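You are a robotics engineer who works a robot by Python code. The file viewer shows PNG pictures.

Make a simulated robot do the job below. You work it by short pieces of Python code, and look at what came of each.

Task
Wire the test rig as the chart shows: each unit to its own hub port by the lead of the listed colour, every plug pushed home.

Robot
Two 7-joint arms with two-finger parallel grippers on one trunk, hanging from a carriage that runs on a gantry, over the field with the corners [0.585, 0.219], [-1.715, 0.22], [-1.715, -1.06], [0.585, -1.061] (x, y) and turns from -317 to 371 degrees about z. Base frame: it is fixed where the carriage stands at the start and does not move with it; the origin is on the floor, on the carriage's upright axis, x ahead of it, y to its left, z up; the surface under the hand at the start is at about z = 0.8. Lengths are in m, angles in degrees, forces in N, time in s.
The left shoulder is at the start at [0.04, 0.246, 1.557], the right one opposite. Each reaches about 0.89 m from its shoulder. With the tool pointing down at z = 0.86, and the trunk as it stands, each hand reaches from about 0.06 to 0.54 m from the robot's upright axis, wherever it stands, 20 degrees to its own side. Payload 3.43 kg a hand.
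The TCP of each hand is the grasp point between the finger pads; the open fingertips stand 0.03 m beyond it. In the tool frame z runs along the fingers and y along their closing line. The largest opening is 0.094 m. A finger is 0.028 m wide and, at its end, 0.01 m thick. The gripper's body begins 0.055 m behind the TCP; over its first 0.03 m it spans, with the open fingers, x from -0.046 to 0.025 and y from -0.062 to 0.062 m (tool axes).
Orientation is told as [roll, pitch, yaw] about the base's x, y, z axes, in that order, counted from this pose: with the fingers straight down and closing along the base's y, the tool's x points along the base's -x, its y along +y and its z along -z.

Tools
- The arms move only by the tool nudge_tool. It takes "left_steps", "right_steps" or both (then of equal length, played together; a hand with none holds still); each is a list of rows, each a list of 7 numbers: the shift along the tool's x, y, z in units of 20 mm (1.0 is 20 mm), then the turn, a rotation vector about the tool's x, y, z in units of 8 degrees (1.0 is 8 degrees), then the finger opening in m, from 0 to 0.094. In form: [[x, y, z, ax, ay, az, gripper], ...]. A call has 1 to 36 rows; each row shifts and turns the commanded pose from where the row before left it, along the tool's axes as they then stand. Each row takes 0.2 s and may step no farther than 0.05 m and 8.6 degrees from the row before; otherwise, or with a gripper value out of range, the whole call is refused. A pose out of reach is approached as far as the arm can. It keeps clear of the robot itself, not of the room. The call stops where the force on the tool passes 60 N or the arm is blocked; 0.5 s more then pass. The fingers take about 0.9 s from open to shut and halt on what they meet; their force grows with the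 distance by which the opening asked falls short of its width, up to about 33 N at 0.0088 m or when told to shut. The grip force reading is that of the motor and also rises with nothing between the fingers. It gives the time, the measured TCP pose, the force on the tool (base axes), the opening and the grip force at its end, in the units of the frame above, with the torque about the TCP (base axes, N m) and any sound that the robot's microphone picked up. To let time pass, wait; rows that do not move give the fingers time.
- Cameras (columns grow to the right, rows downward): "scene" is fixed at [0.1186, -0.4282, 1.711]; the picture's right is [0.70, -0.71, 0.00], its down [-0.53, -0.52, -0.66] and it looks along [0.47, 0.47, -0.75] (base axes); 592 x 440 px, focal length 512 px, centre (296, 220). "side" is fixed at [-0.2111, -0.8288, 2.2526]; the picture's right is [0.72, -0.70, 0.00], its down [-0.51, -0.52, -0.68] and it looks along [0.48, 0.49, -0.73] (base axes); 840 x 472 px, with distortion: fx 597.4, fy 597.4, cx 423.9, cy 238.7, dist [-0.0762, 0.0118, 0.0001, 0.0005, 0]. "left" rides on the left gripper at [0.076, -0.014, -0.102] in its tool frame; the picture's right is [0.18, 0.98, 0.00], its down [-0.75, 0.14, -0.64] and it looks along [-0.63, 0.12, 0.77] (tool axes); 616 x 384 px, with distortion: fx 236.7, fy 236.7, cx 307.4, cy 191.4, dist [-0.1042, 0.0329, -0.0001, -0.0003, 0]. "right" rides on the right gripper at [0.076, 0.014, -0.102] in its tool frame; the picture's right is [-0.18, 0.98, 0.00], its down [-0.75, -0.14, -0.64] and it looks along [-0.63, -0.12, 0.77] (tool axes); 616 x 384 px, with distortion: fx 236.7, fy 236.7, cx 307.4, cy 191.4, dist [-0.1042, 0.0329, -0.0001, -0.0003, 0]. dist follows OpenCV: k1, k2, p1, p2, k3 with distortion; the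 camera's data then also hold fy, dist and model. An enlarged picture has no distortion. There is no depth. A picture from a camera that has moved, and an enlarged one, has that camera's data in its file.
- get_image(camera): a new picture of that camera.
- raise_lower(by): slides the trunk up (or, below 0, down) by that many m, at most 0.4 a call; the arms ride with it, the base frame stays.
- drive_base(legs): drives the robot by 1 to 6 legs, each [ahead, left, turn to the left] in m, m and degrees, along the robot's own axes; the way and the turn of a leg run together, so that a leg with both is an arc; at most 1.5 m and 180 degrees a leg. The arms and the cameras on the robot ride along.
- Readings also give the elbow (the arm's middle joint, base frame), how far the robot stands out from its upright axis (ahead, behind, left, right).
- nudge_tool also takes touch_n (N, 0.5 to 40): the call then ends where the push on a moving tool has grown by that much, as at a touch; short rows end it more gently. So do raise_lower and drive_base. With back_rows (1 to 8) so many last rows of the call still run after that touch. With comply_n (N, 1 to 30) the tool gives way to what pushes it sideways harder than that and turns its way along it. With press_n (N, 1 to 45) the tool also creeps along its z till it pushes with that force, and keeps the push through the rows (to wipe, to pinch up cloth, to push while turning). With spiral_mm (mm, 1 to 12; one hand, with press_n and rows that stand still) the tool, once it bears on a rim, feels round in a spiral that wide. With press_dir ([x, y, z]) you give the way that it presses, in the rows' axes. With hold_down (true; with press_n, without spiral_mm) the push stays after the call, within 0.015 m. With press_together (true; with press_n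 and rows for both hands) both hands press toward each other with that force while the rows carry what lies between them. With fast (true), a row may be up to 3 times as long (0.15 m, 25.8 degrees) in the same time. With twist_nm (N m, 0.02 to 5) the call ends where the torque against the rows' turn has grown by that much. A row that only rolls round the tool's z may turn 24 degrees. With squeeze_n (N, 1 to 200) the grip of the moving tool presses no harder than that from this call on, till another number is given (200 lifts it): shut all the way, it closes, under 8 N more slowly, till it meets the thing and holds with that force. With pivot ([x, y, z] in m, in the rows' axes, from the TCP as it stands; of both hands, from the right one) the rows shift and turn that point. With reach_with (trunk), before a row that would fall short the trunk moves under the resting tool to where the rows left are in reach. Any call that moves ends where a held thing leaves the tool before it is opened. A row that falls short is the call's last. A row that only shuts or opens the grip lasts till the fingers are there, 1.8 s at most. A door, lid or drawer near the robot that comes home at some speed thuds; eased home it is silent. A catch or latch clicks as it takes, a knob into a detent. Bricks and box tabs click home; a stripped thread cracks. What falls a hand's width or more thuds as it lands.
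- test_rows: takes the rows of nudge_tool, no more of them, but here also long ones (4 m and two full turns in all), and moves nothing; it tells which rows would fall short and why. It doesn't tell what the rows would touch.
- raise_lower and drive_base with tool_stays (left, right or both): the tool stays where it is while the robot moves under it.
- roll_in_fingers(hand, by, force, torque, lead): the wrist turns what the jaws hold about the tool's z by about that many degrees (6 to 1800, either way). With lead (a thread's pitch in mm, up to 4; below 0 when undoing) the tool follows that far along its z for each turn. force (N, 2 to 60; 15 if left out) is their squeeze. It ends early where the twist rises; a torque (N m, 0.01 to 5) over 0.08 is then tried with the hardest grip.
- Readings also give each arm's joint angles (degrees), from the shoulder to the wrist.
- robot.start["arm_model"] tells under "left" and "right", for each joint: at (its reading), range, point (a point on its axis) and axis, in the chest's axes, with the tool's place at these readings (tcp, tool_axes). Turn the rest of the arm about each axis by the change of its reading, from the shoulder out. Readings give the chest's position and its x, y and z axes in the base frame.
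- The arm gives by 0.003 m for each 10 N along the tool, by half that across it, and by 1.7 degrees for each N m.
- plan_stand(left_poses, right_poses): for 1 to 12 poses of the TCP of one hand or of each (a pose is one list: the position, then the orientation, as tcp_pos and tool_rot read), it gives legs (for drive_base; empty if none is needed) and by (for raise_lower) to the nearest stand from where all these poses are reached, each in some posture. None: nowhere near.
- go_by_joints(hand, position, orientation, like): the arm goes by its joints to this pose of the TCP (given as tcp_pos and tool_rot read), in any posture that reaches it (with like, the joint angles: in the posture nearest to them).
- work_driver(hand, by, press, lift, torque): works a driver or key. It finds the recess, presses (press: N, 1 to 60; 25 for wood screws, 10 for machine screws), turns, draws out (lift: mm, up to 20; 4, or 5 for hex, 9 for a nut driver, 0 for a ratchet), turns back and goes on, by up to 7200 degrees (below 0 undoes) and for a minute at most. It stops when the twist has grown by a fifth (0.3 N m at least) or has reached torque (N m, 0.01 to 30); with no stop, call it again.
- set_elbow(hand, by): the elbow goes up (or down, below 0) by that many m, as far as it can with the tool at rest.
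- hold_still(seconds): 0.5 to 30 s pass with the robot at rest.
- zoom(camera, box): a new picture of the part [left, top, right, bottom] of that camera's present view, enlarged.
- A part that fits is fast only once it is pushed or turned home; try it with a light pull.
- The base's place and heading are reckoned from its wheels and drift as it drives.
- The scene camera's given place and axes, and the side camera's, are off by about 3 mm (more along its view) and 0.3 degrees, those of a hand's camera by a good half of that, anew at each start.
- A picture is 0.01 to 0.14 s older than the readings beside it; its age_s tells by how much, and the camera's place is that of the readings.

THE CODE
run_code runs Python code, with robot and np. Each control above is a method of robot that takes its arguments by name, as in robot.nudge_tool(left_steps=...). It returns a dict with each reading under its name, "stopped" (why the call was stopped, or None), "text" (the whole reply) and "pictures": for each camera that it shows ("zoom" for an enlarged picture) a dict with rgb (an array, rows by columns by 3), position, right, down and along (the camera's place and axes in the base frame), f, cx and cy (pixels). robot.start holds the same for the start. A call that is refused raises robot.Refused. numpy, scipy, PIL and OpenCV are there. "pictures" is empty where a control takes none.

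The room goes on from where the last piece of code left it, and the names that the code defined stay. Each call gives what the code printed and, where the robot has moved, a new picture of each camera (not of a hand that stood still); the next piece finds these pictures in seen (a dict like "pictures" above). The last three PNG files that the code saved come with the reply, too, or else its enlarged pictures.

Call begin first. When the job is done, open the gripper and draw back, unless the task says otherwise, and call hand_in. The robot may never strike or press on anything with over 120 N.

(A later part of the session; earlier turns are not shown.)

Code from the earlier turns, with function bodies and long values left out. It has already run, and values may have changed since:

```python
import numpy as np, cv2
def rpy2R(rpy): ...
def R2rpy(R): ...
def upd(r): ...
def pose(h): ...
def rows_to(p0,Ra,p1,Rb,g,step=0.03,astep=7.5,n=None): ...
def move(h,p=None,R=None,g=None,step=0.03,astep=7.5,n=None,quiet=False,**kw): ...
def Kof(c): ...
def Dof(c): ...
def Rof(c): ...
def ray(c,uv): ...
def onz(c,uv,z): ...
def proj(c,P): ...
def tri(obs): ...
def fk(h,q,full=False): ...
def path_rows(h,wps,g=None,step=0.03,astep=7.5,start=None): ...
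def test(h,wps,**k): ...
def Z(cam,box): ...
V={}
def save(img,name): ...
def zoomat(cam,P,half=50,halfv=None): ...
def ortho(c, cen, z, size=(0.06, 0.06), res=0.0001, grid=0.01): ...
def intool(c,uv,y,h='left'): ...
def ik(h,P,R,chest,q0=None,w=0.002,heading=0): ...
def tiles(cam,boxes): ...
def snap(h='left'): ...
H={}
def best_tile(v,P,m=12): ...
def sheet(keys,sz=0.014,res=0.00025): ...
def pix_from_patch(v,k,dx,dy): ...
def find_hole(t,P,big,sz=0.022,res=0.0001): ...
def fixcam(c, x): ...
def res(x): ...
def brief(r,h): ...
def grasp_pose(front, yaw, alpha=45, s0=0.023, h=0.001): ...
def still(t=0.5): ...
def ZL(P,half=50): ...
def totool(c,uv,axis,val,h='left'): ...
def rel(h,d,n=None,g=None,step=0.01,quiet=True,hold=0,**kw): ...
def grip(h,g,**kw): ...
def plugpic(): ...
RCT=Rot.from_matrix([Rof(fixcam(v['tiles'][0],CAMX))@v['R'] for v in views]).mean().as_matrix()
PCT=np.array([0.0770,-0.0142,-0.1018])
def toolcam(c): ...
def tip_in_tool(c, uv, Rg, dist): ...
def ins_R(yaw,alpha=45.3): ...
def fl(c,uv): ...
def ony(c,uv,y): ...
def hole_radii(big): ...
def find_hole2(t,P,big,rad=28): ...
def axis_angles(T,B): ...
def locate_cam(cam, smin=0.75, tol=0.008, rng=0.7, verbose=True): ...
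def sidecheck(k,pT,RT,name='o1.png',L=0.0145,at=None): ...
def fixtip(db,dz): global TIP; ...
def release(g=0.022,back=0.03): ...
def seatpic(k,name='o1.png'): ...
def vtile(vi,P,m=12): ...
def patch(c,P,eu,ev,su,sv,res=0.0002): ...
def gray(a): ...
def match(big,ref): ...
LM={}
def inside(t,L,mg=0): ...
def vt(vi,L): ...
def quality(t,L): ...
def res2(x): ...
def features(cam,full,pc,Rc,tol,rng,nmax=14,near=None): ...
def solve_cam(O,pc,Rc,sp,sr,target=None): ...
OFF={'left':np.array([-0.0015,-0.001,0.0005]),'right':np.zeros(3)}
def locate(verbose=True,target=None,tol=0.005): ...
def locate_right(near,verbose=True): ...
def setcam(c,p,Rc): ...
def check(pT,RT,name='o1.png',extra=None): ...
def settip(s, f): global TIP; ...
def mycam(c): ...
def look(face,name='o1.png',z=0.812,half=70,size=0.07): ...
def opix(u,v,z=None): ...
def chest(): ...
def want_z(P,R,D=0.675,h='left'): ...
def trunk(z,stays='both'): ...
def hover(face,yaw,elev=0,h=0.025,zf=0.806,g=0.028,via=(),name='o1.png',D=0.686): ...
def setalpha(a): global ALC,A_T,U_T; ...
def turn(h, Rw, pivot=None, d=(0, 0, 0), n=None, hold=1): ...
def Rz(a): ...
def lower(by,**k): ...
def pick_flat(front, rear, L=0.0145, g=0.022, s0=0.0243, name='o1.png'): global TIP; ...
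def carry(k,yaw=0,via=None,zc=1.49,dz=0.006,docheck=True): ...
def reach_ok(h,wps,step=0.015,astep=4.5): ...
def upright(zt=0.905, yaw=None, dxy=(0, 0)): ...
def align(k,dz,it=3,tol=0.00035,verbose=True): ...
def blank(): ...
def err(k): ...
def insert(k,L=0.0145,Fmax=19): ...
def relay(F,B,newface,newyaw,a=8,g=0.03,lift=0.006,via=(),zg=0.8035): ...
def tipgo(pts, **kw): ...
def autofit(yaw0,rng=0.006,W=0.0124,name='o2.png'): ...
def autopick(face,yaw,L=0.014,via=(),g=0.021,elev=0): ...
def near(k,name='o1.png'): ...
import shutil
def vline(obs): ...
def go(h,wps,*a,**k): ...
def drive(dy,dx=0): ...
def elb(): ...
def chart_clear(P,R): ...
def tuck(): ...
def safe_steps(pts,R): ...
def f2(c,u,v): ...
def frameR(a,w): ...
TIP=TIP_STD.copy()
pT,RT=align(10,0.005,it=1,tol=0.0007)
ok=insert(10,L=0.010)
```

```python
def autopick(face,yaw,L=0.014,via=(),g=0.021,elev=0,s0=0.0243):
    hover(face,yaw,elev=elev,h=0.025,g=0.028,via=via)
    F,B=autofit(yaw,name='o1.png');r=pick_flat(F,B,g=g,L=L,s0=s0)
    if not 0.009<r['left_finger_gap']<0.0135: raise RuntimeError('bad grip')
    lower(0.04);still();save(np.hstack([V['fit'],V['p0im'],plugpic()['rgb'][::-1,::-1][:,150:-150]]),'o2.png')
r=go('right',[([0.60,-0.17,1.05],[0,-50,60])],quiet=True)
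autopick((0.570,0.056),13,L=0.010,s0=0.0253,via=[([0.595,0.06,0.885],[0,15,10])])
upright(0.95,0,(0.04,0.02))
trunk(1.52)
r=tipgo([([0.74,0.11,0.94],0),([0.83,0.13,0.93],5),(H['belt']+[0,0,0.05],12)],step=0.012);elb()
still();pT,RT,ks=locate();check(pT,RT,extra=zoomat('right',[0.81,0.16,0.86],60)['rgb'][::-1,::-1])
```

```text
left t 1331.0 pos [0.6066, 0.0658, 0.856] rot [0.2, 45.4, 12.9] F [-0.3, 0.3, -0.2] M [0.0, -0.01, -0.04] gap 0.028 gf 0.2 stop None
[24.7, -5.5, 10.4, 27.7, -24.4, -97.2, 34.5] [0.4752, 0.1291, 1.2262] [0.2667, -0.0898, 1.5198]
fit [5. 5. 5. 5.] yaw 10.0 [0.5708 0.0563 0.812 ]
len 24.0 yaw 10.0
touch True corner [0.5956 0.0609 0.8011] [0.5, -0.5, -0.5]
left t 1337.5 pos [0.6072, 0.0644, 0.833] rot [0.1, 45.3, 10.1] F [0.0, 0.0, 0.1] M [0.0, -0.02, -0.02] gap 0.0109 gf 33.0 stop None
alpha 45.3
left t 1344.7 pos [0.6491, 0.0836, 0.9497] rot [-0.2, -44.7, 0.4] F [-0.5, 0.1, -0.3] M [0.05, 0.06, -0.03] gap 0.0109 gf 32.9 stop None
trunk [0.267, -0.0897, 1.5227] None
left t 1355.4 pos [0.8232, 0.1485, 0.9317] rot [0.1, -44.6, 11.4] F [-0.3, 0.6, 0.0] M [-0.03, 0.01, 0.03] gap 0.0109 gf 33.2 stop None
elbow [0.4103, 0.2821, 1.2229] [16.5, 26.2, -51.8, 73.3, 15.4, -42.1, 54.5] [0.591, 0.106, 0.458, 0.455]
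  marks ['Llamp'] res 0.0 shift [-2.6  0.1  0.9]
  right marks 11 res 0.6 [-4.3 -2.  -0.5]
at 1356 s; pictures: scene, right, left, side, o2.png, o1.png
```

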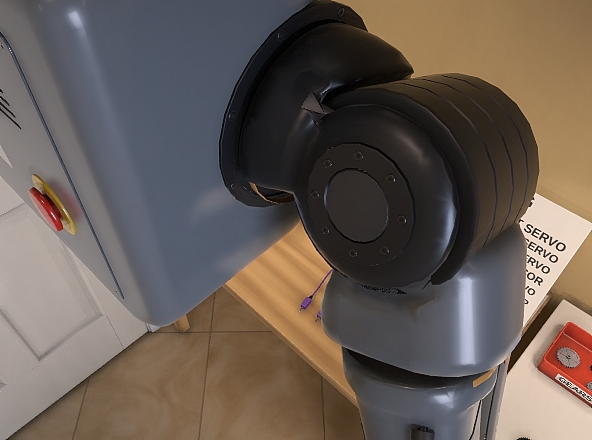

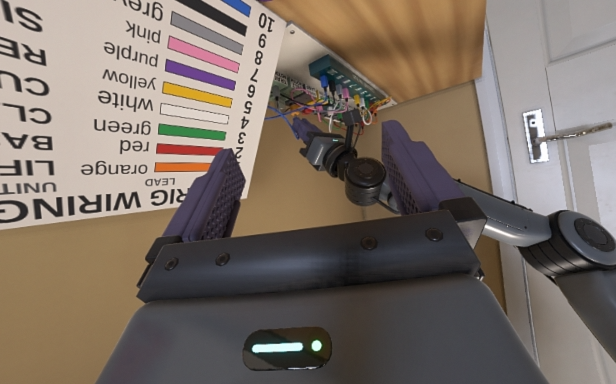

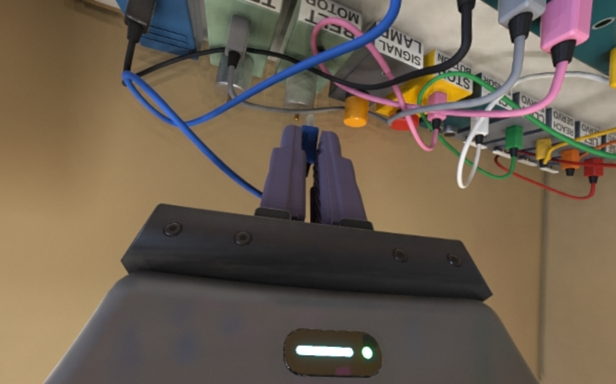

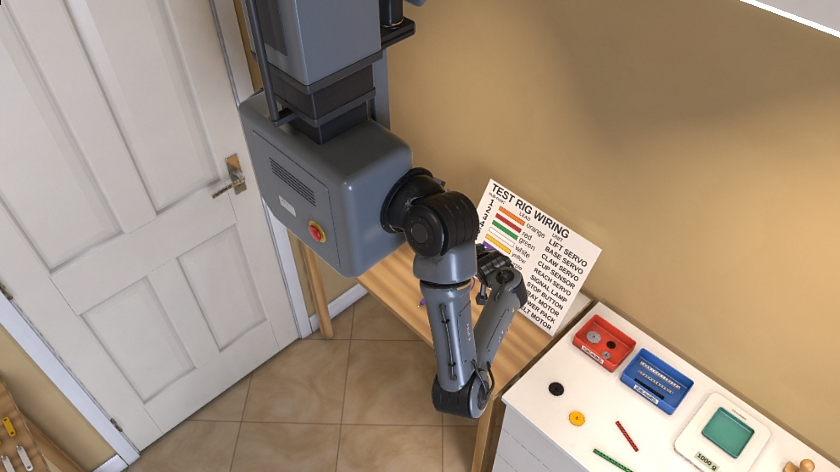

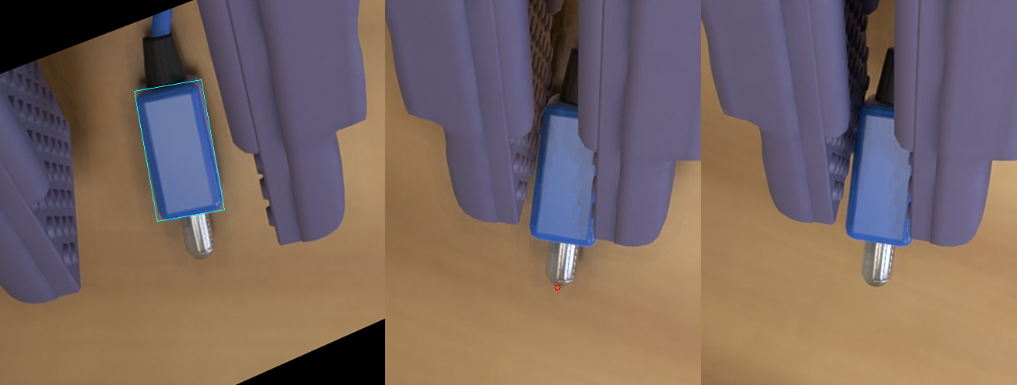

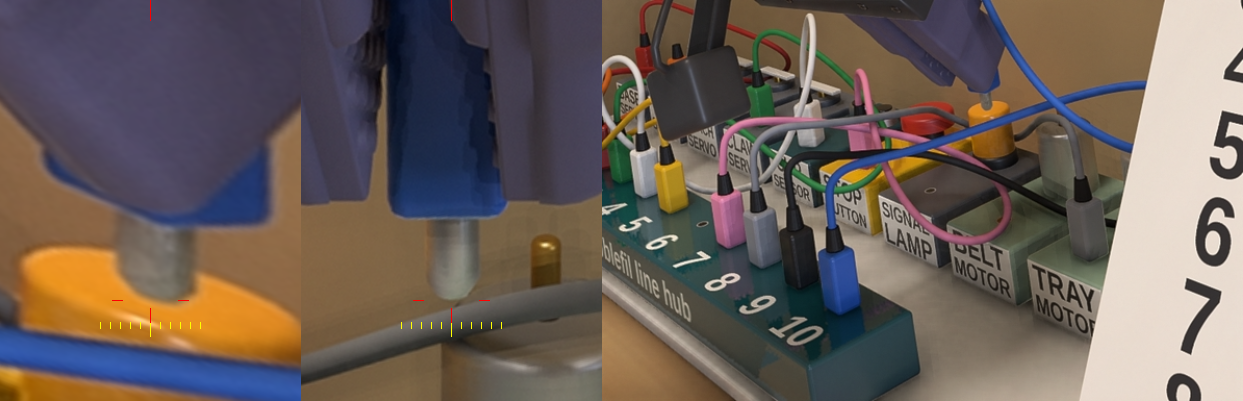

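```python
import inspect
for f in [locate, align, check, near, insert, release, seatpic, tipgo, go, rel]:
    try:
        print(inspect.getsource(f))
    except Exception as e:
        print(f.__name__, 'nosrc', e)
print(pose('left'), pose('right'))
print(H)
print(TIP, ALC, OFF)
print(LM)
```

```text
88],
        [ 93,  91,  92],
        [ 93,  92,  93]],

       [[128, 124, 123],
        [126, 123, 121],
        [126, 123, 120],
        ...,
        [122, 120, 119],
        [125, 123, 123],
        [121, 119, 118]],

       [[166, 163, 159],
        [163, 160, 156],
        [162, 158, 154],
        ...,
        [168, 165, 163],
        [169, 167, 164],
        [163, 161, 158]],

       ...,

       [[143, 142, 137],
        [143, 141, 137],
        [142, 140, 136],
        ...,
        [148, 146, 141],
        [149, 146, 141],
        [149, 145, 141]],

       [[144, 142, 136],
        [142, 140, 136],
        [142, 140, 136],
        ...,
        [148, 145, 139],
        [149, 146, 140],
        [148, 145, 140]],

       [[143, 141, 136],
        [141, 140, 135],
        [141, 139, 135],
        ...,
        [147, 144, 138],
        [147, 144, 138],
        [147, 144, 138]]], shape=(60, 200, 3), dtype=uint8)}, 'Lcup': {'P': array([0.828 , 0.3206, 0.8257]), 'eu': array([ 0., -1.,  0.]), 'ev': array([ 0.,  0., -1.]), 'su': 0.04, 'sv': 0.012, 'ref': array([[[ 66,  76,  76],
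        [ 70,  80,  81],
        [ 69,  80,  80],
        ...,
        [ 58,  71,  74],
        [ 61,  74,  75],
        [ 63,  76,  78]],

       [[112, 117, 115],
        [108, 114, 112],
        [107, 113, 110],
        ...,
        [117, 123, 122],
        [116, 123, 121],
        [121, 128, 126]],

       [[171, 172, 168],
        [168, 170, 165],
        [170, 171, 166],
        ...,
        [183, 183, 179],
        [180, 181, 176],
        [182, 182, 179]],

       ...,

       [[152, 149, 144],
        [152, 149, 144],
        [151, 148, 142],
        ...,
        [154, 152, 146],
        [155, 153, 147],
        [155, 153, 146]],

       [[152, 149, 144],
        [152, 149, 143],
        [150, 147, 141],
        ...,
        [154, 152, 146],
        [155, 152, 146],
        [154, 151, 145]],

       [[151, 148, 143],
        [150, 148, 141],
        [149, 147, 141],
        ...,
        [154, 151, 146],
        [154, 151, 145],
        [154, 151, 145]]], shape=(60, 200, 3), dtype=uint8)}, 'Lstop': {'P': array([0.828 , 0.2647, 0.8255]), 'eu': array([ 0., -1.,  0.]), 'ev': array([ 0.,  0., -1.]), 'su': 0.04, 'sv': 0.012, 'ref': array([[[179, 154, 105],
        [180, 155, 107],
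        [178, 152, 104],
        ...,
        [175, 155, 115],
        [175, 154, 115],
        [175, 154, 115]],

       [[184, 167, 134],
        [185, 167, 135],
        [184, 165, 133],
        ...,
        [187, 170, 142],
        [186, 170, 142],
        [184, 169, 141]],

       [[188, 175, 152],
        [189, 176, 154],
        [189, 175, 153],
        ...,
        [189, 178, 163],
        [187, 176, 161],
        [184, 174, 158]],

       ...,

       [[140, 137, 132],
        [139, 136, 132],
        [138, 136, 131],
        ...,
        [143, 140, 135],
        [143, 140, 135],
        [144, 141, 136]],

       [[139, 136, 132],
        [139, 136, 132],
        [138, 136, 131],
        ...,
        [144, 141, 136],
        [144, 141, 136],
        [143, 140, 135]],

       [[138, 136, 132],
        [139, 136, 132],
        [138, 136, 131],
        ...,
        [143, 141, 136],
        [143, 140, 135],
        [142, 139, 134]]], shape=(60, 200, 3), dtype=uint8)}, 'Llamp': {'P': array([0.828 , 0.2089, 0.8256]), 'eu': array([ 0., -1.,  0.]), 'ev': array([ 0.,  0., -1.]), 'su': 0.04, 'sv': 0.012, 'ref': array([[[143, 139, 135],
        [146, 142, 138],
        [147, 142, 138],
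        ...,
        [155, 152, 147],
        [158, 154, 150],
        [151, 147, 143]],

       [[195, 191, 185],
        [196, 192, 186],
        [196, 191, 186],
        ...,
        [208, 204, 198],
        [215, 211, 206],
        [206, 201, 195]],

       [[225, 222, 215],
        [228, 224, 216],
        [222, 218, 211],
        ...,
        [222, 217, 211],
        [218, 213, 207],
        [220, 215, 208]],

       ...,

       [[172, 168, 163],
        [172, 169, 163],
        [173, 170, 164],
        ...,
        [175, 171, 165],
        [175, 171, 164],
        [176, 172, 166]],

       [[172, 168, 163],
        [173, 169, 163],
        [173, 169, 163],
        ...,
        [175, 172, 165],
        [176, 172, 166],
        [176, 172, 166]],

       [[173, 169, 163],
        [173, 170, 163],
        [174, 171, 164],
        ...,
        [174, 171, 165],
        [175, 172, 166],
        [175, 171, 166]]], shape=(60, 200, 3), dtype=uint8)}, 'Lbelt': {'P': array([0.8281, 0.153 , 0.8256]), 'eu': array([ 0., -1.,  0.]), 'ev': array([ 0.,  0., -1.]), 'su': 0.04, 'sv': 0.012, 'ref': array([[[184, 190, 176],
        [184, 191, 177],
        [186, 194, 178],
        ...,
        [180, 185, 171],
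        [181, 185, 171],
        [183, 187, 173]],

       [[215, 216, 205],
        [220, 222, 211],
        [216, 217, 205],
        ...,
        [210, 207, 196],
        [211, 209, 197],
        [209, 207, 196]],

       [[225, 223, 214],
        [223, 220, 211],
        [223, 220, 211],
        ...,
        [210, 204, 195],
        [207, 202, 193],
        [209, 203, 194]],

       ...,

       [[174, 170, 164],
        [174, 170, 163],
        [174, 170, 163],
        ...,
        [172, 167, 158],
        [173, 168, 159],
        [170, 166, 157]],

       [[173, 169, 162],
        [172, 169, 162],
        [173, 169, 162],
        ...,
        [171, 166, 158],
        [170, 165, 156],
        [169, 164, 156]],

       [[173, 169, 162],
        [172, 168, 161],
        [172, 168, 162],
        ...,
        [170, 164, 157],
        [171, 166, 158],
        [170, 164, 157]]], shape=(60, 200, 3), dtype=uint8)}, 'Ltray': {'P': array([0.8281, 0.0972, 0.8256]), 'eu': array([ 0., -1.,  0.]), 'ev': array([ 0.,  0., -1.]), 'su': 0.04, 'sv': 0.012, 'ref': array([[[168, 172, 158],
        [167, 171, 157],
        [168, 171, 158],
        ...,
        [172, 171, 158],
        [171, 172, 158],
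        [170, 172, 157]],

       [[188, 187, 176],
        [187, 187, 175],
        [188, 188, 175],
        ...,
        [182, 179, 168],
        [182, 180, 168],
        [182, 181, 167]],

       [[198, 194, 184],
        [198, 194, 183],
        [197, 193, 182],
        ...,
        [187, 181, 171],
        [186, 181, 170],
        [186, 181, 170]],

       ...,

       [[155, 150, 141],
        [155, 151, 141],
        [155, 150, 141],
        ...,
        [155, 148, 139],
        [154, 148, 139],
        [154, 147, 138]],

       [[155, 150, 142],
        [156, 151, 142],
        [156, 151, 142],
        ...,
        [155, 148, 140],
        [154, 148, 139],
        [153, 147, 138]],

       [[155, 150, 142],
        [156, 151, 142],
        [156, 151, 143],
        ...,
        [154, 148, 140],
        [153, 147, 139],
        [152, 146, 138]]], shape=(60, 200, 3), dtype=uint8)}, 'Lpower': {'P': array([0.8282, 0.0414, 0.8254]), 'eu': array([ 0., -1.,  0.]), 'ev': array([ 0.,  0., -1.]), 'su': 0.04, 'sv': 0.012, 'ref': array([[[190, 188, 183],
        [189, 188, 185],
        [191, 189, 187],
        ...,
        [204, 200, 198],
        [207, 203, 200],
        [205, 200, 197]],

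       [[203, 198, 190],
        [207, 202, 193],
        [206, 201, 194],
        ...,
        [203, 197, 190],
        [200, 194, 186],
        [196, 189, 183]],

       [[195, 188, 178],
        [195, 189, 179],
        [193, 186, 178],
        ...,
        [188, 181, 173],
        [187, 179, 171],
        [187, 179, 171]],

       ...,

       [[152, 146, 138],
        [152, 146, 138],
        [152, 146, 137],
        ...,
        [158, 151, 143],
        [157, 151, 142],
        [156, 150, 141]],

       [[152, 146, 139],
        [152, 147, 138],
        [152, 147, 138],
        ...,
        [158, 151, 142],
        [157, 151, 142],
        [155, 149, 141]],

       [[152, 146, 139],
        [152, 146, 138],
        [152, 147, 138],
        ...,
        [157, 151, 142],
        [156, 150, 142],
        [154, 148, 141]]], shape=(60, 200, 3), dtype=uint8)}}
at 1356 s; pictures: none, as the robot has not moved
```

```python
import inspect
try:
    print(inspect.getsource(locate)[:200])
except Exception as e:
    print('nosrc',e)
print(np.round(pose('left')[0],4), np.round(pose('right')[0],4))
print({k:np.round(v,4).tolist() for k,v in H.items()})
print(TIP, ALC, OFF)
print(list(LM.keys()))
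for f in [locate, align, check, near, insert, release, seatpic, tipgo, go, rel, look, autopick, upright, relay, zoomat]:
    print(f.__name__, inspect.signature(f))
a=robot.get_image(camera='left')['pictures']['left']['rgb']
b=robot.get_image(camera='right')['pictures']['right']['rgb']
from PIL import Image
Image.fromarray(np.vstack([a,b])).resize((1232,1536)).save('v.png')
```

```text
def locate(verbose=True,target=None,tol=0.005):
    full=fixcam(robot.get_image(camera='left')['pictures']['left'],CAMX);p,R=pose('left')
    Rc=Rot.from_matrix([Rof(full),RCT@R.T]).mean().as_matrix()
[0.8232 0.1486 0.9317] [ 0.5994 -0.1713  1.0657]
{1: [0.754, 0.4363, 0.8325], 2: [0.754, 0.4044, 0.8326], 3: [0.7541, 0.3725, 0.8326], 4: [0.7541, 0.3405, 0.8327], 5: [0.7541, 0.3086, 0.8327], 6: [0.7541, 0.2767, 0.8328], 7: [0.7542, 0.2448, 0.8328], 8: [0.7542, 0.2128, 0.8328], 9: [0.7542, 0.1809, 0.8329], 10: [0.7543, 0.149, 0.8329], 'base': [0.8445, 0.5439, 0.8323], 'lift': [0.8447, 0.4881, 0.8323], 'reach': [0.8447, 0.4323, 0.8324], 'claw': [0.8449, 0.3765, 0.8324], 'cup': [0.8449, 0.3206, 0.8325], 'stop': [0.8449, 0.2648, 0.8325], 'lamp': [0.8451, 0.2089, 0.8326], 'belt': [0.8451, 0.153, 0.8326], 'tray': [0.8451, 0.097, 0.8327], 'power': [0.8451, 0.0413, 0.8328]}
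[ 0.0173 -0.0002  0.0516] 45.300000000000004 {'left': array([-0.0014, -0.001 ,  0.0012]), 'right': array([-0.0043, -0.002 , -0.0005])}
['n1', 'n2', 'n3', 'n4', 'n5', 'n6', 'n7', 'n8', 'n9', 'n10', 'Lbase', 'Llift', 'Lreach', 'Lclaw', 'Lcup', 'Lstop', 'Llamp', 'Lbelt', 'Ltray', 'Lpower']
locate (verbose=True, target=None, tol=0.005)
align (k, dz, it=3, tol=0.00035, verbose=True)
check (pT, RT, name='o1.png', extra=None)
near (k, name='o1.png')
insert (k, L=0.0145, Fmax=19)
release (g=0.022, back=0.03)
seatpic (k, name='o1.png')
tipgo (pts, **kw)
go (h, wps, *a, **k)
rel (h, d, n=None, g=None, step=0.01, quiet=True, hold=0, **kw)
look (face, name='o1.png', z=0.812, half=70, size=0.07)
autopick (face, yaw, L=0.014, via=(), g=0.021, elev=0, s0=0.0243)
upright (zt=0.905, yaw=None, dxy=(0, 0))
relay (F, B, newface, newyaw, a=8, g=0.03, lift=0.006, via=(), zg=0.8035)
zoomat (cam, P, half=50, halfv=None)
at 1356 s; pictures: v.png
```

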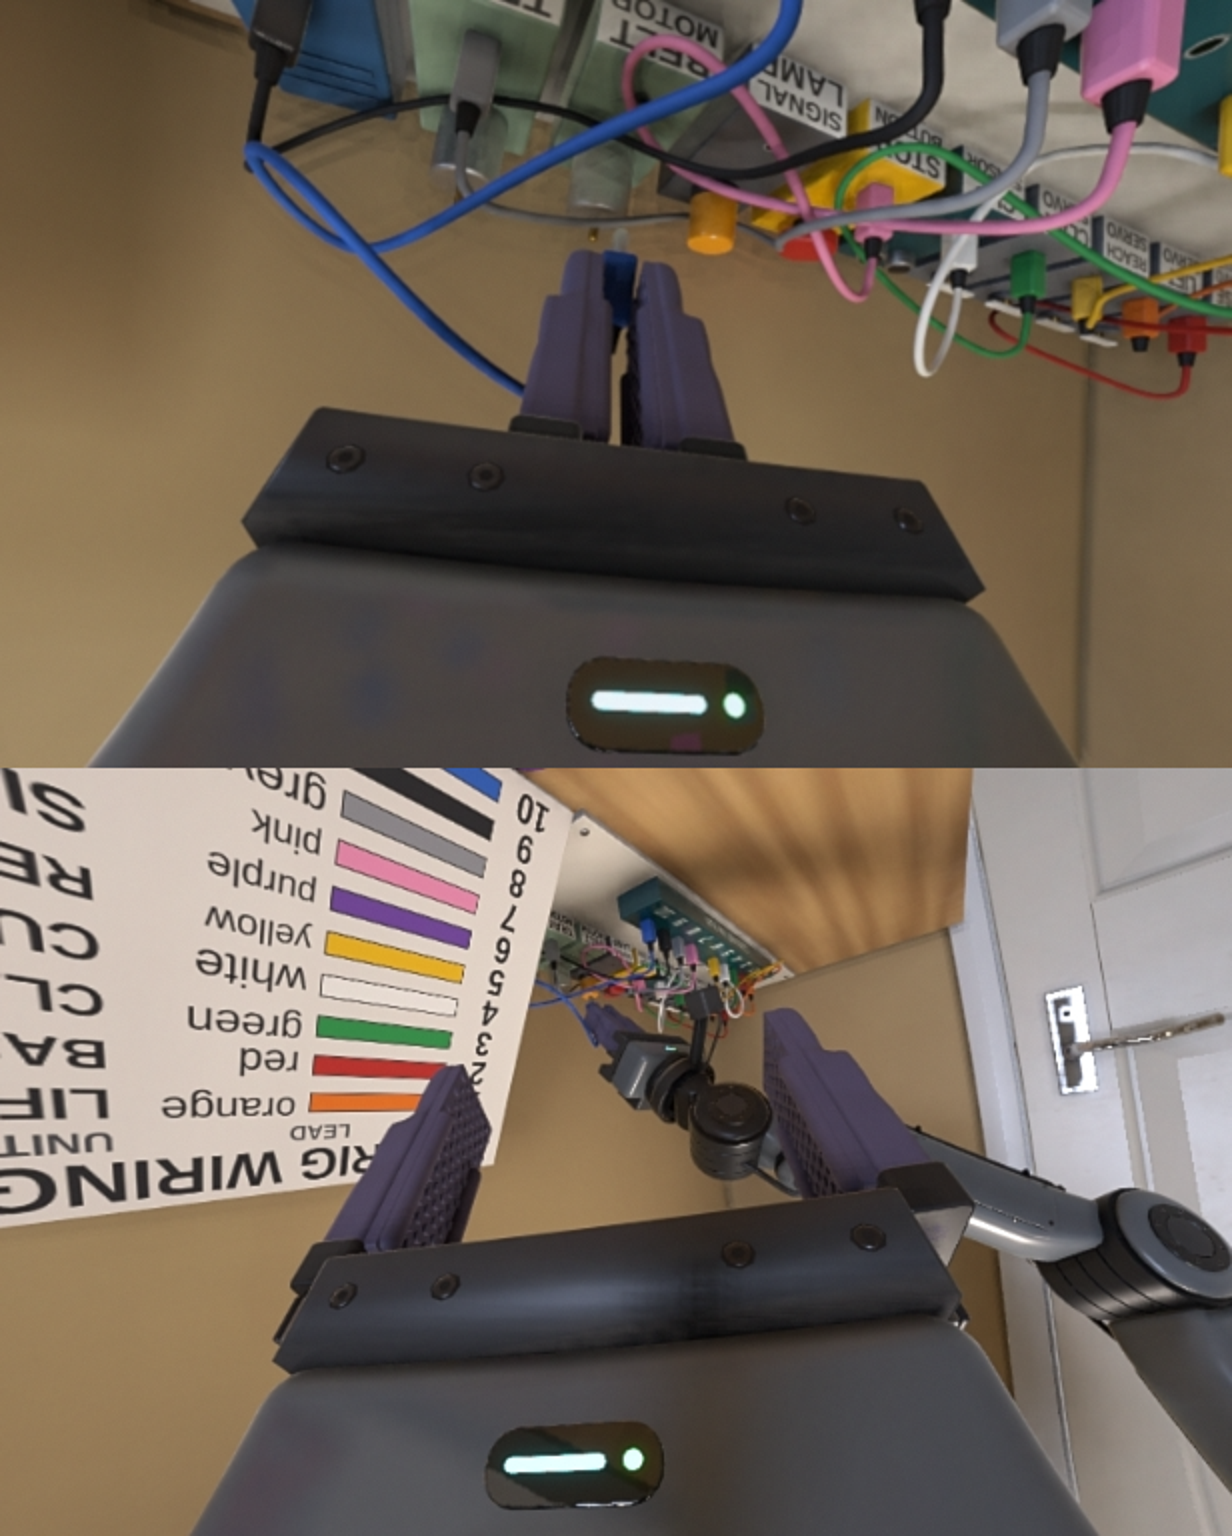

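```python
a=zoomat('left',H['belt']+[0,0,0.015],60);e=zoomat('right',H['belt']+[0,0,0.02],40)
save(np.hstack([a['rgb'][::-1,::-1],e['rgb'][::-1,::-1]]),'o1.png')
s=zoomat('scene',H['belt']+[-0.02,0,0.02],40);s2=zoomat('side',H['belt']+[-0.02,0,0.02],35)
save(np.hstack([s['rgb'],cv2.resize(s2['rgb'],(int(s2['rgb'].shape[1]*s['rgb'].shape[0]/s2['rgb'].shape[0]),s['rgb'].shape[0]))]),'o2.png')
```

```text
at 1356 s; pictures: o1.png, o2.png
```

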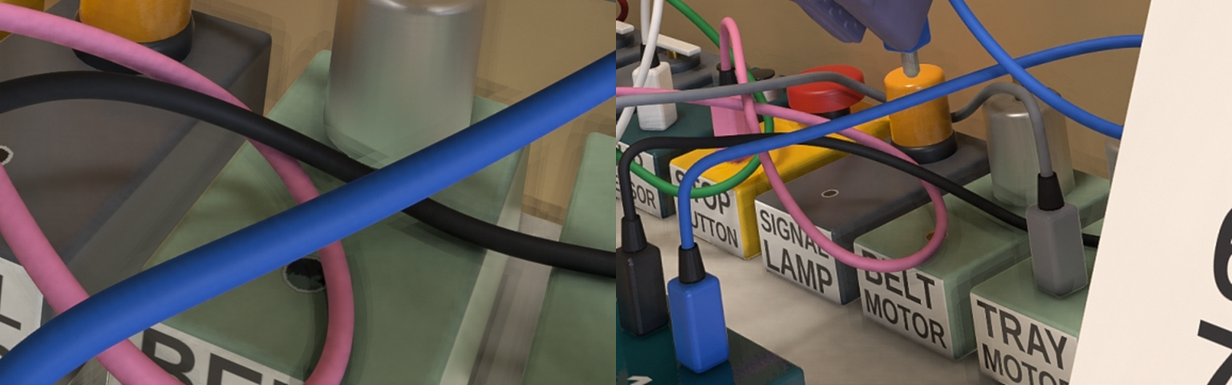

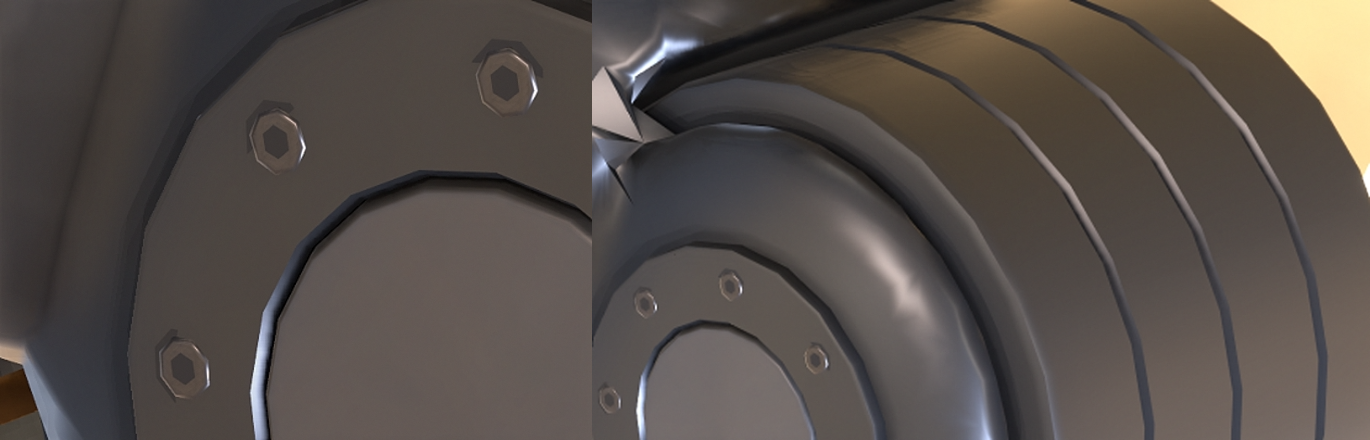

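```python
def rayof(c,u,v):
    d=np.array(c['along'])+np.array(c['right'])*(u-c['cx'])/c['f']+np.array(c['down'])*(v-c['cy'])/c['f'];return np.array(c['position']),d/np.linalg.norm(d)
def strand(ca,pa,cb,pb):
    ha,wa=ca['rgb'].shape[:2];hb,wb=cb['rgb'].shape[:2]
    pb=np.array(pb,float);t=np.linspace(0,len(pb)-1,300);B=np.c_[np.interp(t,range(len(pb)),pb[:,0]),np.interp(t,range(len(pb)),pb[:,1])]
    out=[]
    for u,v in pa:
        o,d=rayof(ca,wa-1-u,ha-1-v);best=None
        for ub,vb in B:
            o2,d2=rayof(cb,wb-1-ub,hb-1-vb);s=np.linalg.lstsq(np.c_[d,-d2],o2-o,rcond=None)[0];g=np.linalg.norm(o+s[0]*d-o2-s[1]*d2)
            if best is None or g<best[0]: best=(g,o+s[0]*d)
        out.append(best)
    return out
def sh(nm,o,k):
    print(nm,[(((P-H[k])*1000).round().tolist(),round(g*1000,1)) for g,P in o])
f=lambda L:[(u-616,v) for u,v in L]
sh('blue',strand(a,[(10,355),(150,288),(300,222),(450,158),(610,85)],e,f([(686,215),(700,175),(760,145),(850,117),(950,85),(1050,55),(1140,42)])),'belt')
sh('pink',strand(a,[(0,15),(120,50),(230,105),(300,180),(335,260),(340,330),(325,380)],e,f([(750,105),(830,122),(900,150),(940,190),(942,230),(920,255)])),'belt')
sh('black',strand(a,[(0,95),(110,85),(220,112),(330,160),(420,210),(520,245),(610,258)],e,f([(690,142),(800,138),(880,155),(950,188),(1020,222),(1090,240)])),'belt')
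print(a['position'],e['position'],proj(a,H['belt']),proj(e,H['belt']))
```

```text
blue [([-81.0, -6.0, 54.0], np.float64(0.1)), ([-76.0, -13.0, 58.0], np.float64(0.1)), ([-70.0, -22.0, 62.0], np.float64(0.0)), ([-60.0, -31.0, 64.0], np.float64(0.1)), ([-47.0, -41.0, 67.0], np.float64(0.0))]
pink [([80.0, 111.0, -27.0], np.float64(0.0)), ([36.0, 52.0, 2.0], np.float64(0.0)), ([18.0, 21.0, 11.0], np.float64(0.0)), ([9.0, 4.0, 9.0], np.float64(0.0)), ([-2.0, -6.0, 6.0], np.float64(0.0)), ([-13.0, -11.0, 6.0], np.float64(0.1)), ([-17.0, -11.0, 3.0], np.float64(5.2))]
black [([-45.0, 22.0, 45.0], np.float64(0.1)), ([-36.0, 14.0, 44.0], np.float64(0.0)), ([118.0, 64.0, -58.0], np.float64(0.0)), ([46.0, 11.0, -12.0], np.float64(0.1)), ([-68.0, -30.0, 65.0], np.float64(0.0)), ([-73.0, -38.0, 68.0], np.float64(0.1)), ([-73.0, -44.0, 70.0], np.float64(0.0))]
[0.7024 0.1078 0.9501] [ 0.5228 -0.2751  1.0723] [320.4375 104.6666] [298.7949 135.9148]
at 1356 s; pictures: none, as the robot has not moved
```

```python
a1=a
p,R=pose('left');T0=p+R@TIP+OFF['left'];print(T0-H['belt'])
Ri=rpy2R([0,ALC-90,-3]);print(chart_clear(T0-Ri@TIP,Ri))
r=tipgo([(T0,-3)],step=0.01);still();brief(r,'left')
pT,RT,ks=locate()
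a2=zoomat('left',H['belt']+[0,0,0.015],60)
save(np.hstack([a1['rgb'][::-1,::-1],a2['rgb'][::-1,::-1]]),'o1.png')
```

```text
[ 0.0002 -0.0007  0.0514]
{'block': 0.1, 'flange': 0.096, 'wrist': 0.141}
left t 1357.2 pos [0.8221, 0.1534, 0.9312] rot [0.2, -44.8, -2.8] F [0.5, 0.8, 0.2] M [-0.01, 0.04, 0.01] gap 0.0109 gf 32.8 stop None
left t 1357.2 pos [0.8221, 0.1534, 0.9312] rot [0.2, -44.8, -2.8] F [0.5, 0.8, 0.2] M [-0.01, 0.04, 0.01] gap 0.0109 gf 32.8 stop None
  marks ['Ltray'] res 0.0 shift [-1.3 -0.8  1.3]
at 1358 s; pictures: scene, left, side, o1.png
```

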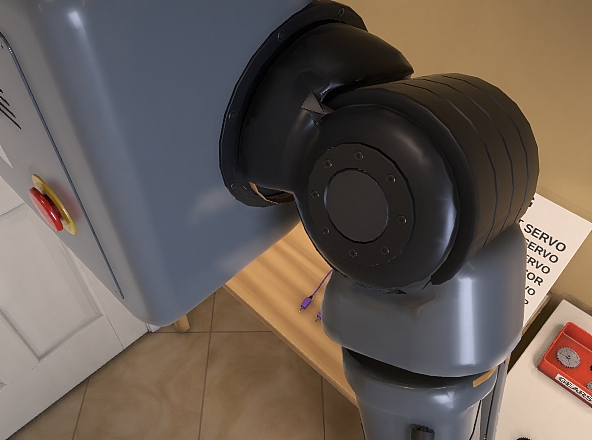

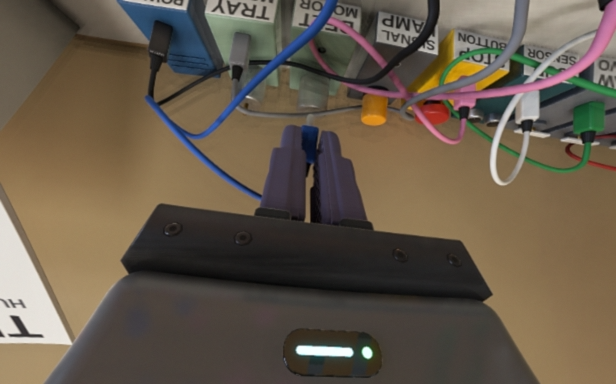

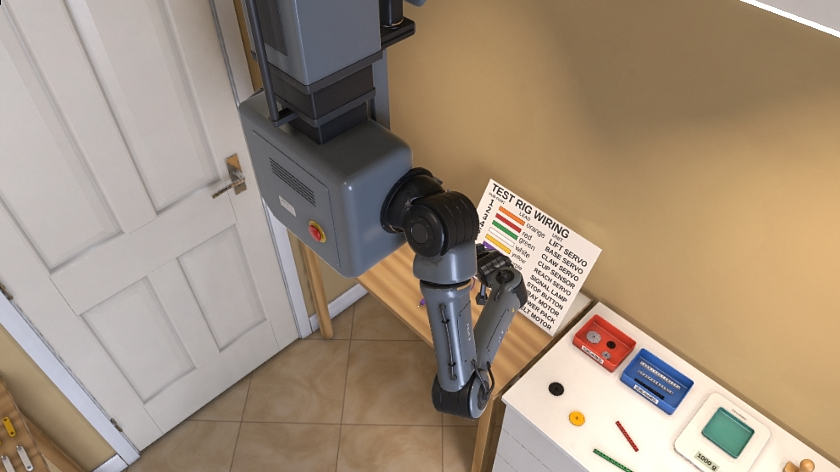

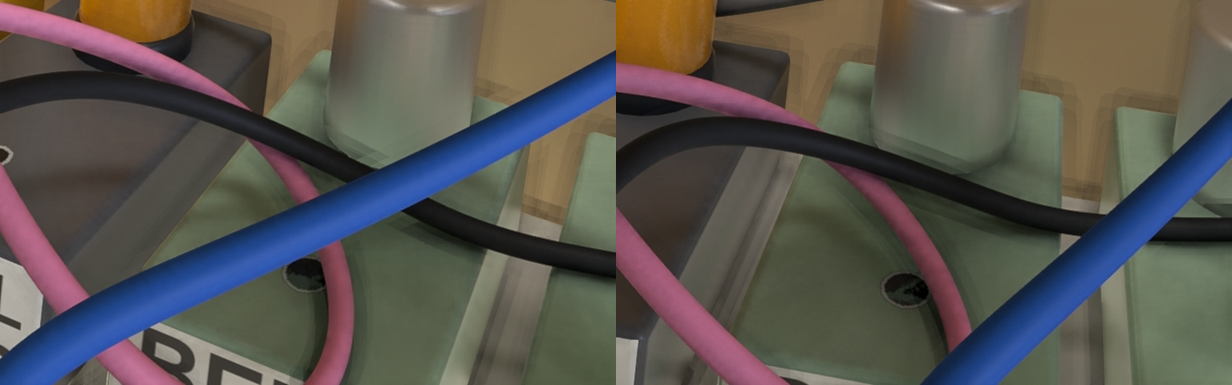

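```python
sh('pink',strand(a1,[(120,50),(230,105),(300,180),(335,260),(340,330)],a2,f([(620,78),(700,88),(780,115),(850,165),(900,215),(940,280),(960,340)])),'belt')
sh('black',strand(a1,[(110,85),(220,112),(330,160),(420,210),(520,245)],a2,f([(620,175),(680,138),(760,132),(850,152),(940,185),(1030,215),(1100,225),(1220,228)])),'belt')
print(proj(a1,H['belt']),proj(a2,H['belt']),a2['position'])
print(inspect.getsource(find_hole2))
```

```text
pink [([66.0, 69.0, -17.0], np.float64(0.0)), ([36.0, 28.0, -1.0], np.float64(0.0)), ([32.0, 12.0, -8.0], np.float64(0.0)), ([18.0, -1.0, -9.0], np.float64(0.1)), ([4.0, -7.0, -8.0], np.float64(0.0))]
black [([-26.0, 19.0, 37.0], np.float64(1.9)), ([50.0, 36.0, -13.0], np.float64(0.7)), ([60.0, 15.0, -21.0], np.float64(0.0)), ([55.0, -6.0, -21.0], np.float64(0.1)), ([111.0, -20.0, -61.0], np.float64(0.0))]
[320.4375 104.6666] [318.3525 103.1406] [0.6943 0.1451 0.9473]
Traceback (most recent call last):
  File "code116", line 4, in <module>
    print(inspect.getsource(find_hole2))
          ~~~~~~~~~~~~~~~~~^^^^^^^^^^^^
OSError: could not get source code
at 1358 s; pictures: none, as the robot has not moved
```

```python
r=tipgo([(H['belt']+[-0.005,0.007,0.03],-3),(H['belt']+[-0.005,0.007,0.008],-3)],step=0.006,touch_n=4);still();brief(r,'left')
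pT,RT,ks=locate(target='belt');print((pT+RT@TIP-H['belt'])*1000)
near('belt')
```

```text
left t 1359.9 pos [0.8174, 0.1618, 0.8878] rot [0.4, -44.8, -3.3] F [-0.2, -0.5, -0.7] M [-0.02, -0.02, 0.01] gap 0.0109 gf 33.1 stop None
left t 1359.9 pos [0.8174, 0.1618, 0.8878] rot [0.4, -44.8, -3.3] F [-0.2, -0.5, -0.7] M [-0.02, -0.02, 0.01] gap 0.0109 gf 33.1 stop None
  marks ['lamp', 'Ltray'] res 0.1 shift [-0.6 -1.2  0.9]
[-4.7151  6.427   6.9369]
at 1361 s; pictures: scene, left, side, o1.png
```

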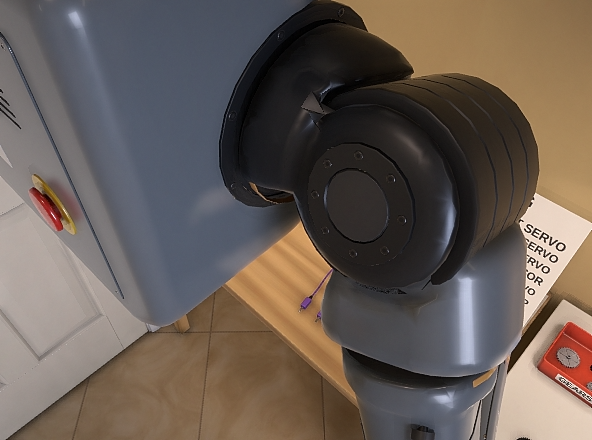

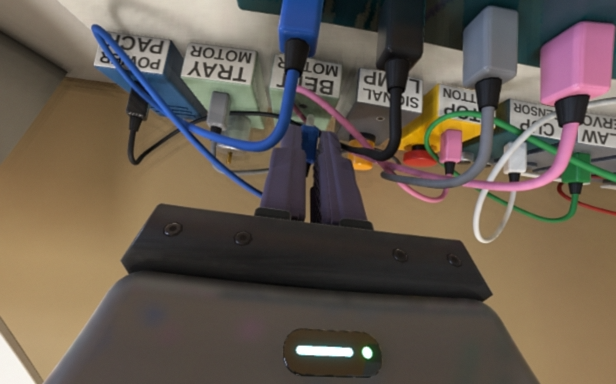

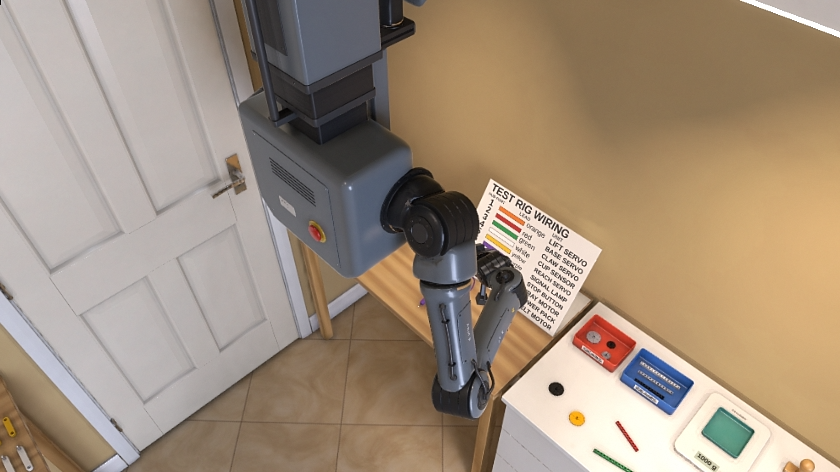

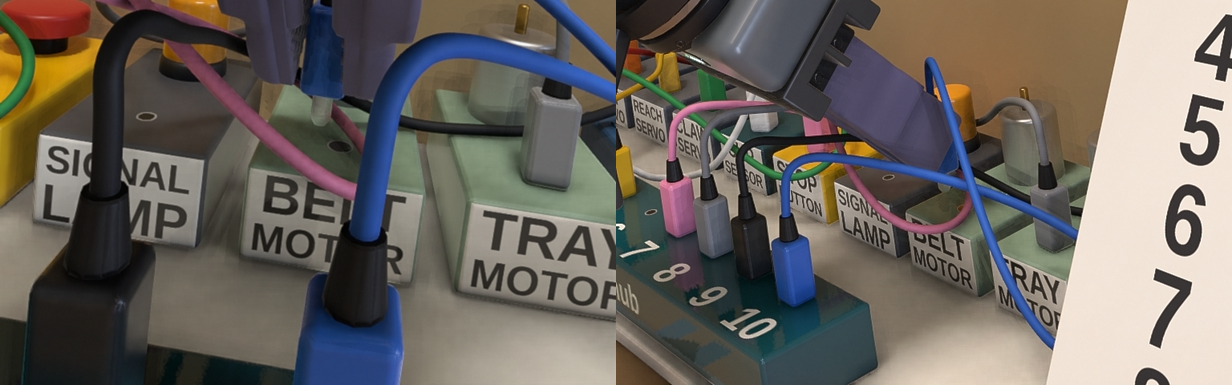

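```python
r=rel('left',[0,0,-0.004],step=0.002,touch_n=4,hold=1)
r=rel('left',[0.004,-0.008,0],step=0.003,touch_n=4,hold=1)
r=rel('left',[0.003,-0.007,0],step=0.003,touch_n=4,hold=3);brief(r,'left')
near('belt','o2.png')
r=rel('left',[-0.002,0.0085,0.001],step=0.003,touch_n=4,hold=3);brief(r,'left')
pT,RT,ks=locate(target='belt');print((pT+RT@TIP-H['belt'])*1000)
near('belt')
```

```text
left t 1364.0 pos [0.8252, 0.1465, 0.8825] rot [0.4, -44.8, -3.3] F [-0.7, 0.6, 0.8] M [-0.01, 0.01, -0.04] gap 0.0109 gf 33.1 stop None
left t 1365.4 pos [0.8224, 0.1569, 0.8845] rot [0.4, -44.8, -3.3] F [0.9, 0.2, -0.8] M [0.02, -0.02, 0.03] gap 0.0109 gf 32.6 stop None
  marks ['lamp', 'Ltray'] res 0.0 shift [-1.6 -1.3  0.9]
[0.0104 0.0605 3.3339]
at 1365 s; pictures: scene, left, side, o2.png, o1.png
```

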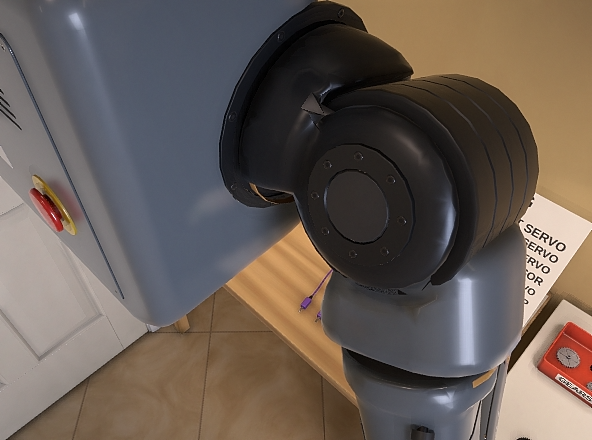

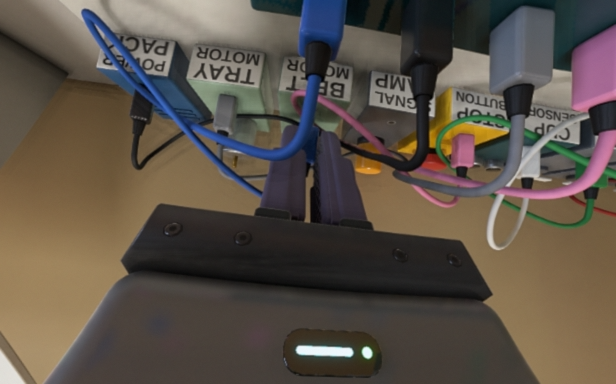

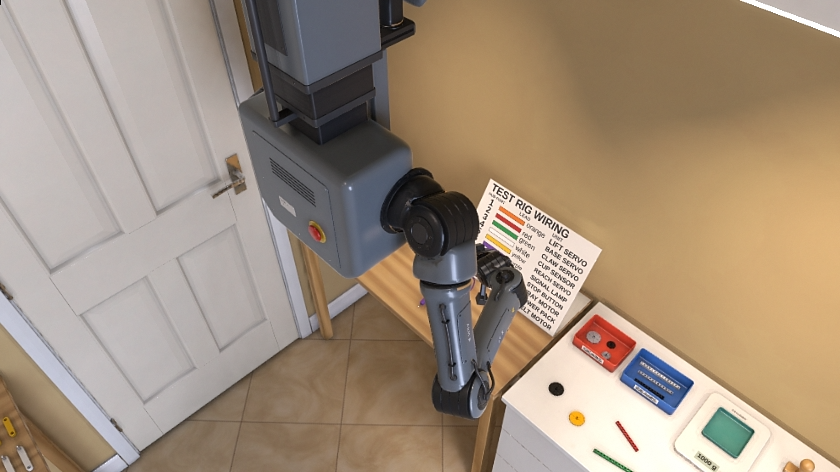

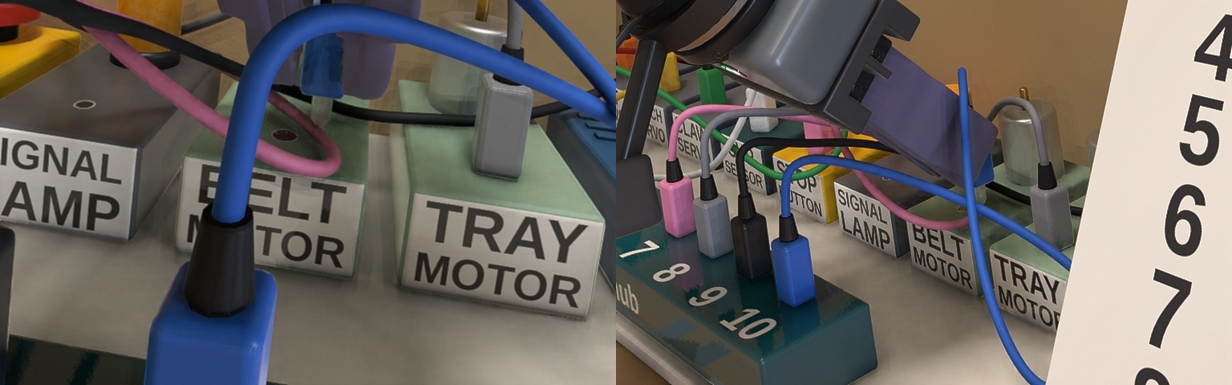

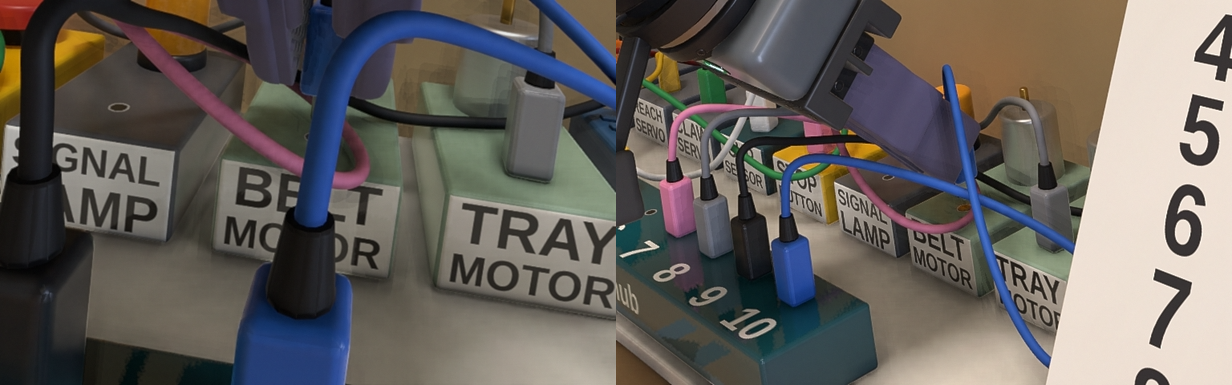

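```python
r=tipgo([(H['belt']+[-0.002,0.003,0.008],-3),(H['belt']+[-0.003,0.004,0.008],-12)],step=0.004,touch_n=4);still();brief(r,'left')
pT,RT,ks=locate(target='belt');print((pT+RT@TIP-H['belt'])*1000)
def topv(k,pT,RT,half=0.02,dz=0.0):
    c=setcam(zoomat('left',H[k]+[0,0,0.003],28),pT+RT@PCT,RCT@RT.T)
    im=patch(c,H[k]+[0,0,dz],np.array([0,-1.,0]),np.array([-1.,0,0]),2*half+0.0001,2*half+0.0001,0.0001)
    n=int(half*1e4)
    for j in range(0,2*n+1,50):
        cv2.line(im,(j,0),(j,6),(255,255,0),1);cv2.line(im,(0,j),(6,j),(255,255,0),1)
    cv2.drawMarker(im,(n,n),(255,0,0),cv2.MARKER_CROSS,12,1)
    return c,im
c,im=topv('belt',pT,RT)
save(np.hstack([cv2.resize(c['rgb'][::-1,::-1],(643,401)),im]),'o1.png')
```

```text
left t 1367.1 pos [0.8214, 0.1622, 0.8881] rot [-0.3, -44.8, -11.9] F [0.0, -0.4, 0.6] M [0.01, 0.04, 0.01] gap 0.0109 gf 33.2 stop None
left t 1367.1 pos [0.8214, 0.1622, 0.8881] rot [-0.3, -44.8, -11.9] F [0.0, -0.4, 0.6] M [0.01, 0.04, 0.01] gap 0.0109 gf 33.2 stop None
  marks ['Lbelt', 'lamp', 'Ltray'] res 0.2 shift [-2.4 -0.8  0.9]
[-2.7975  2.0906  7.628 ]
at 1368 s; pictures: scene, left, side, o1.png
```

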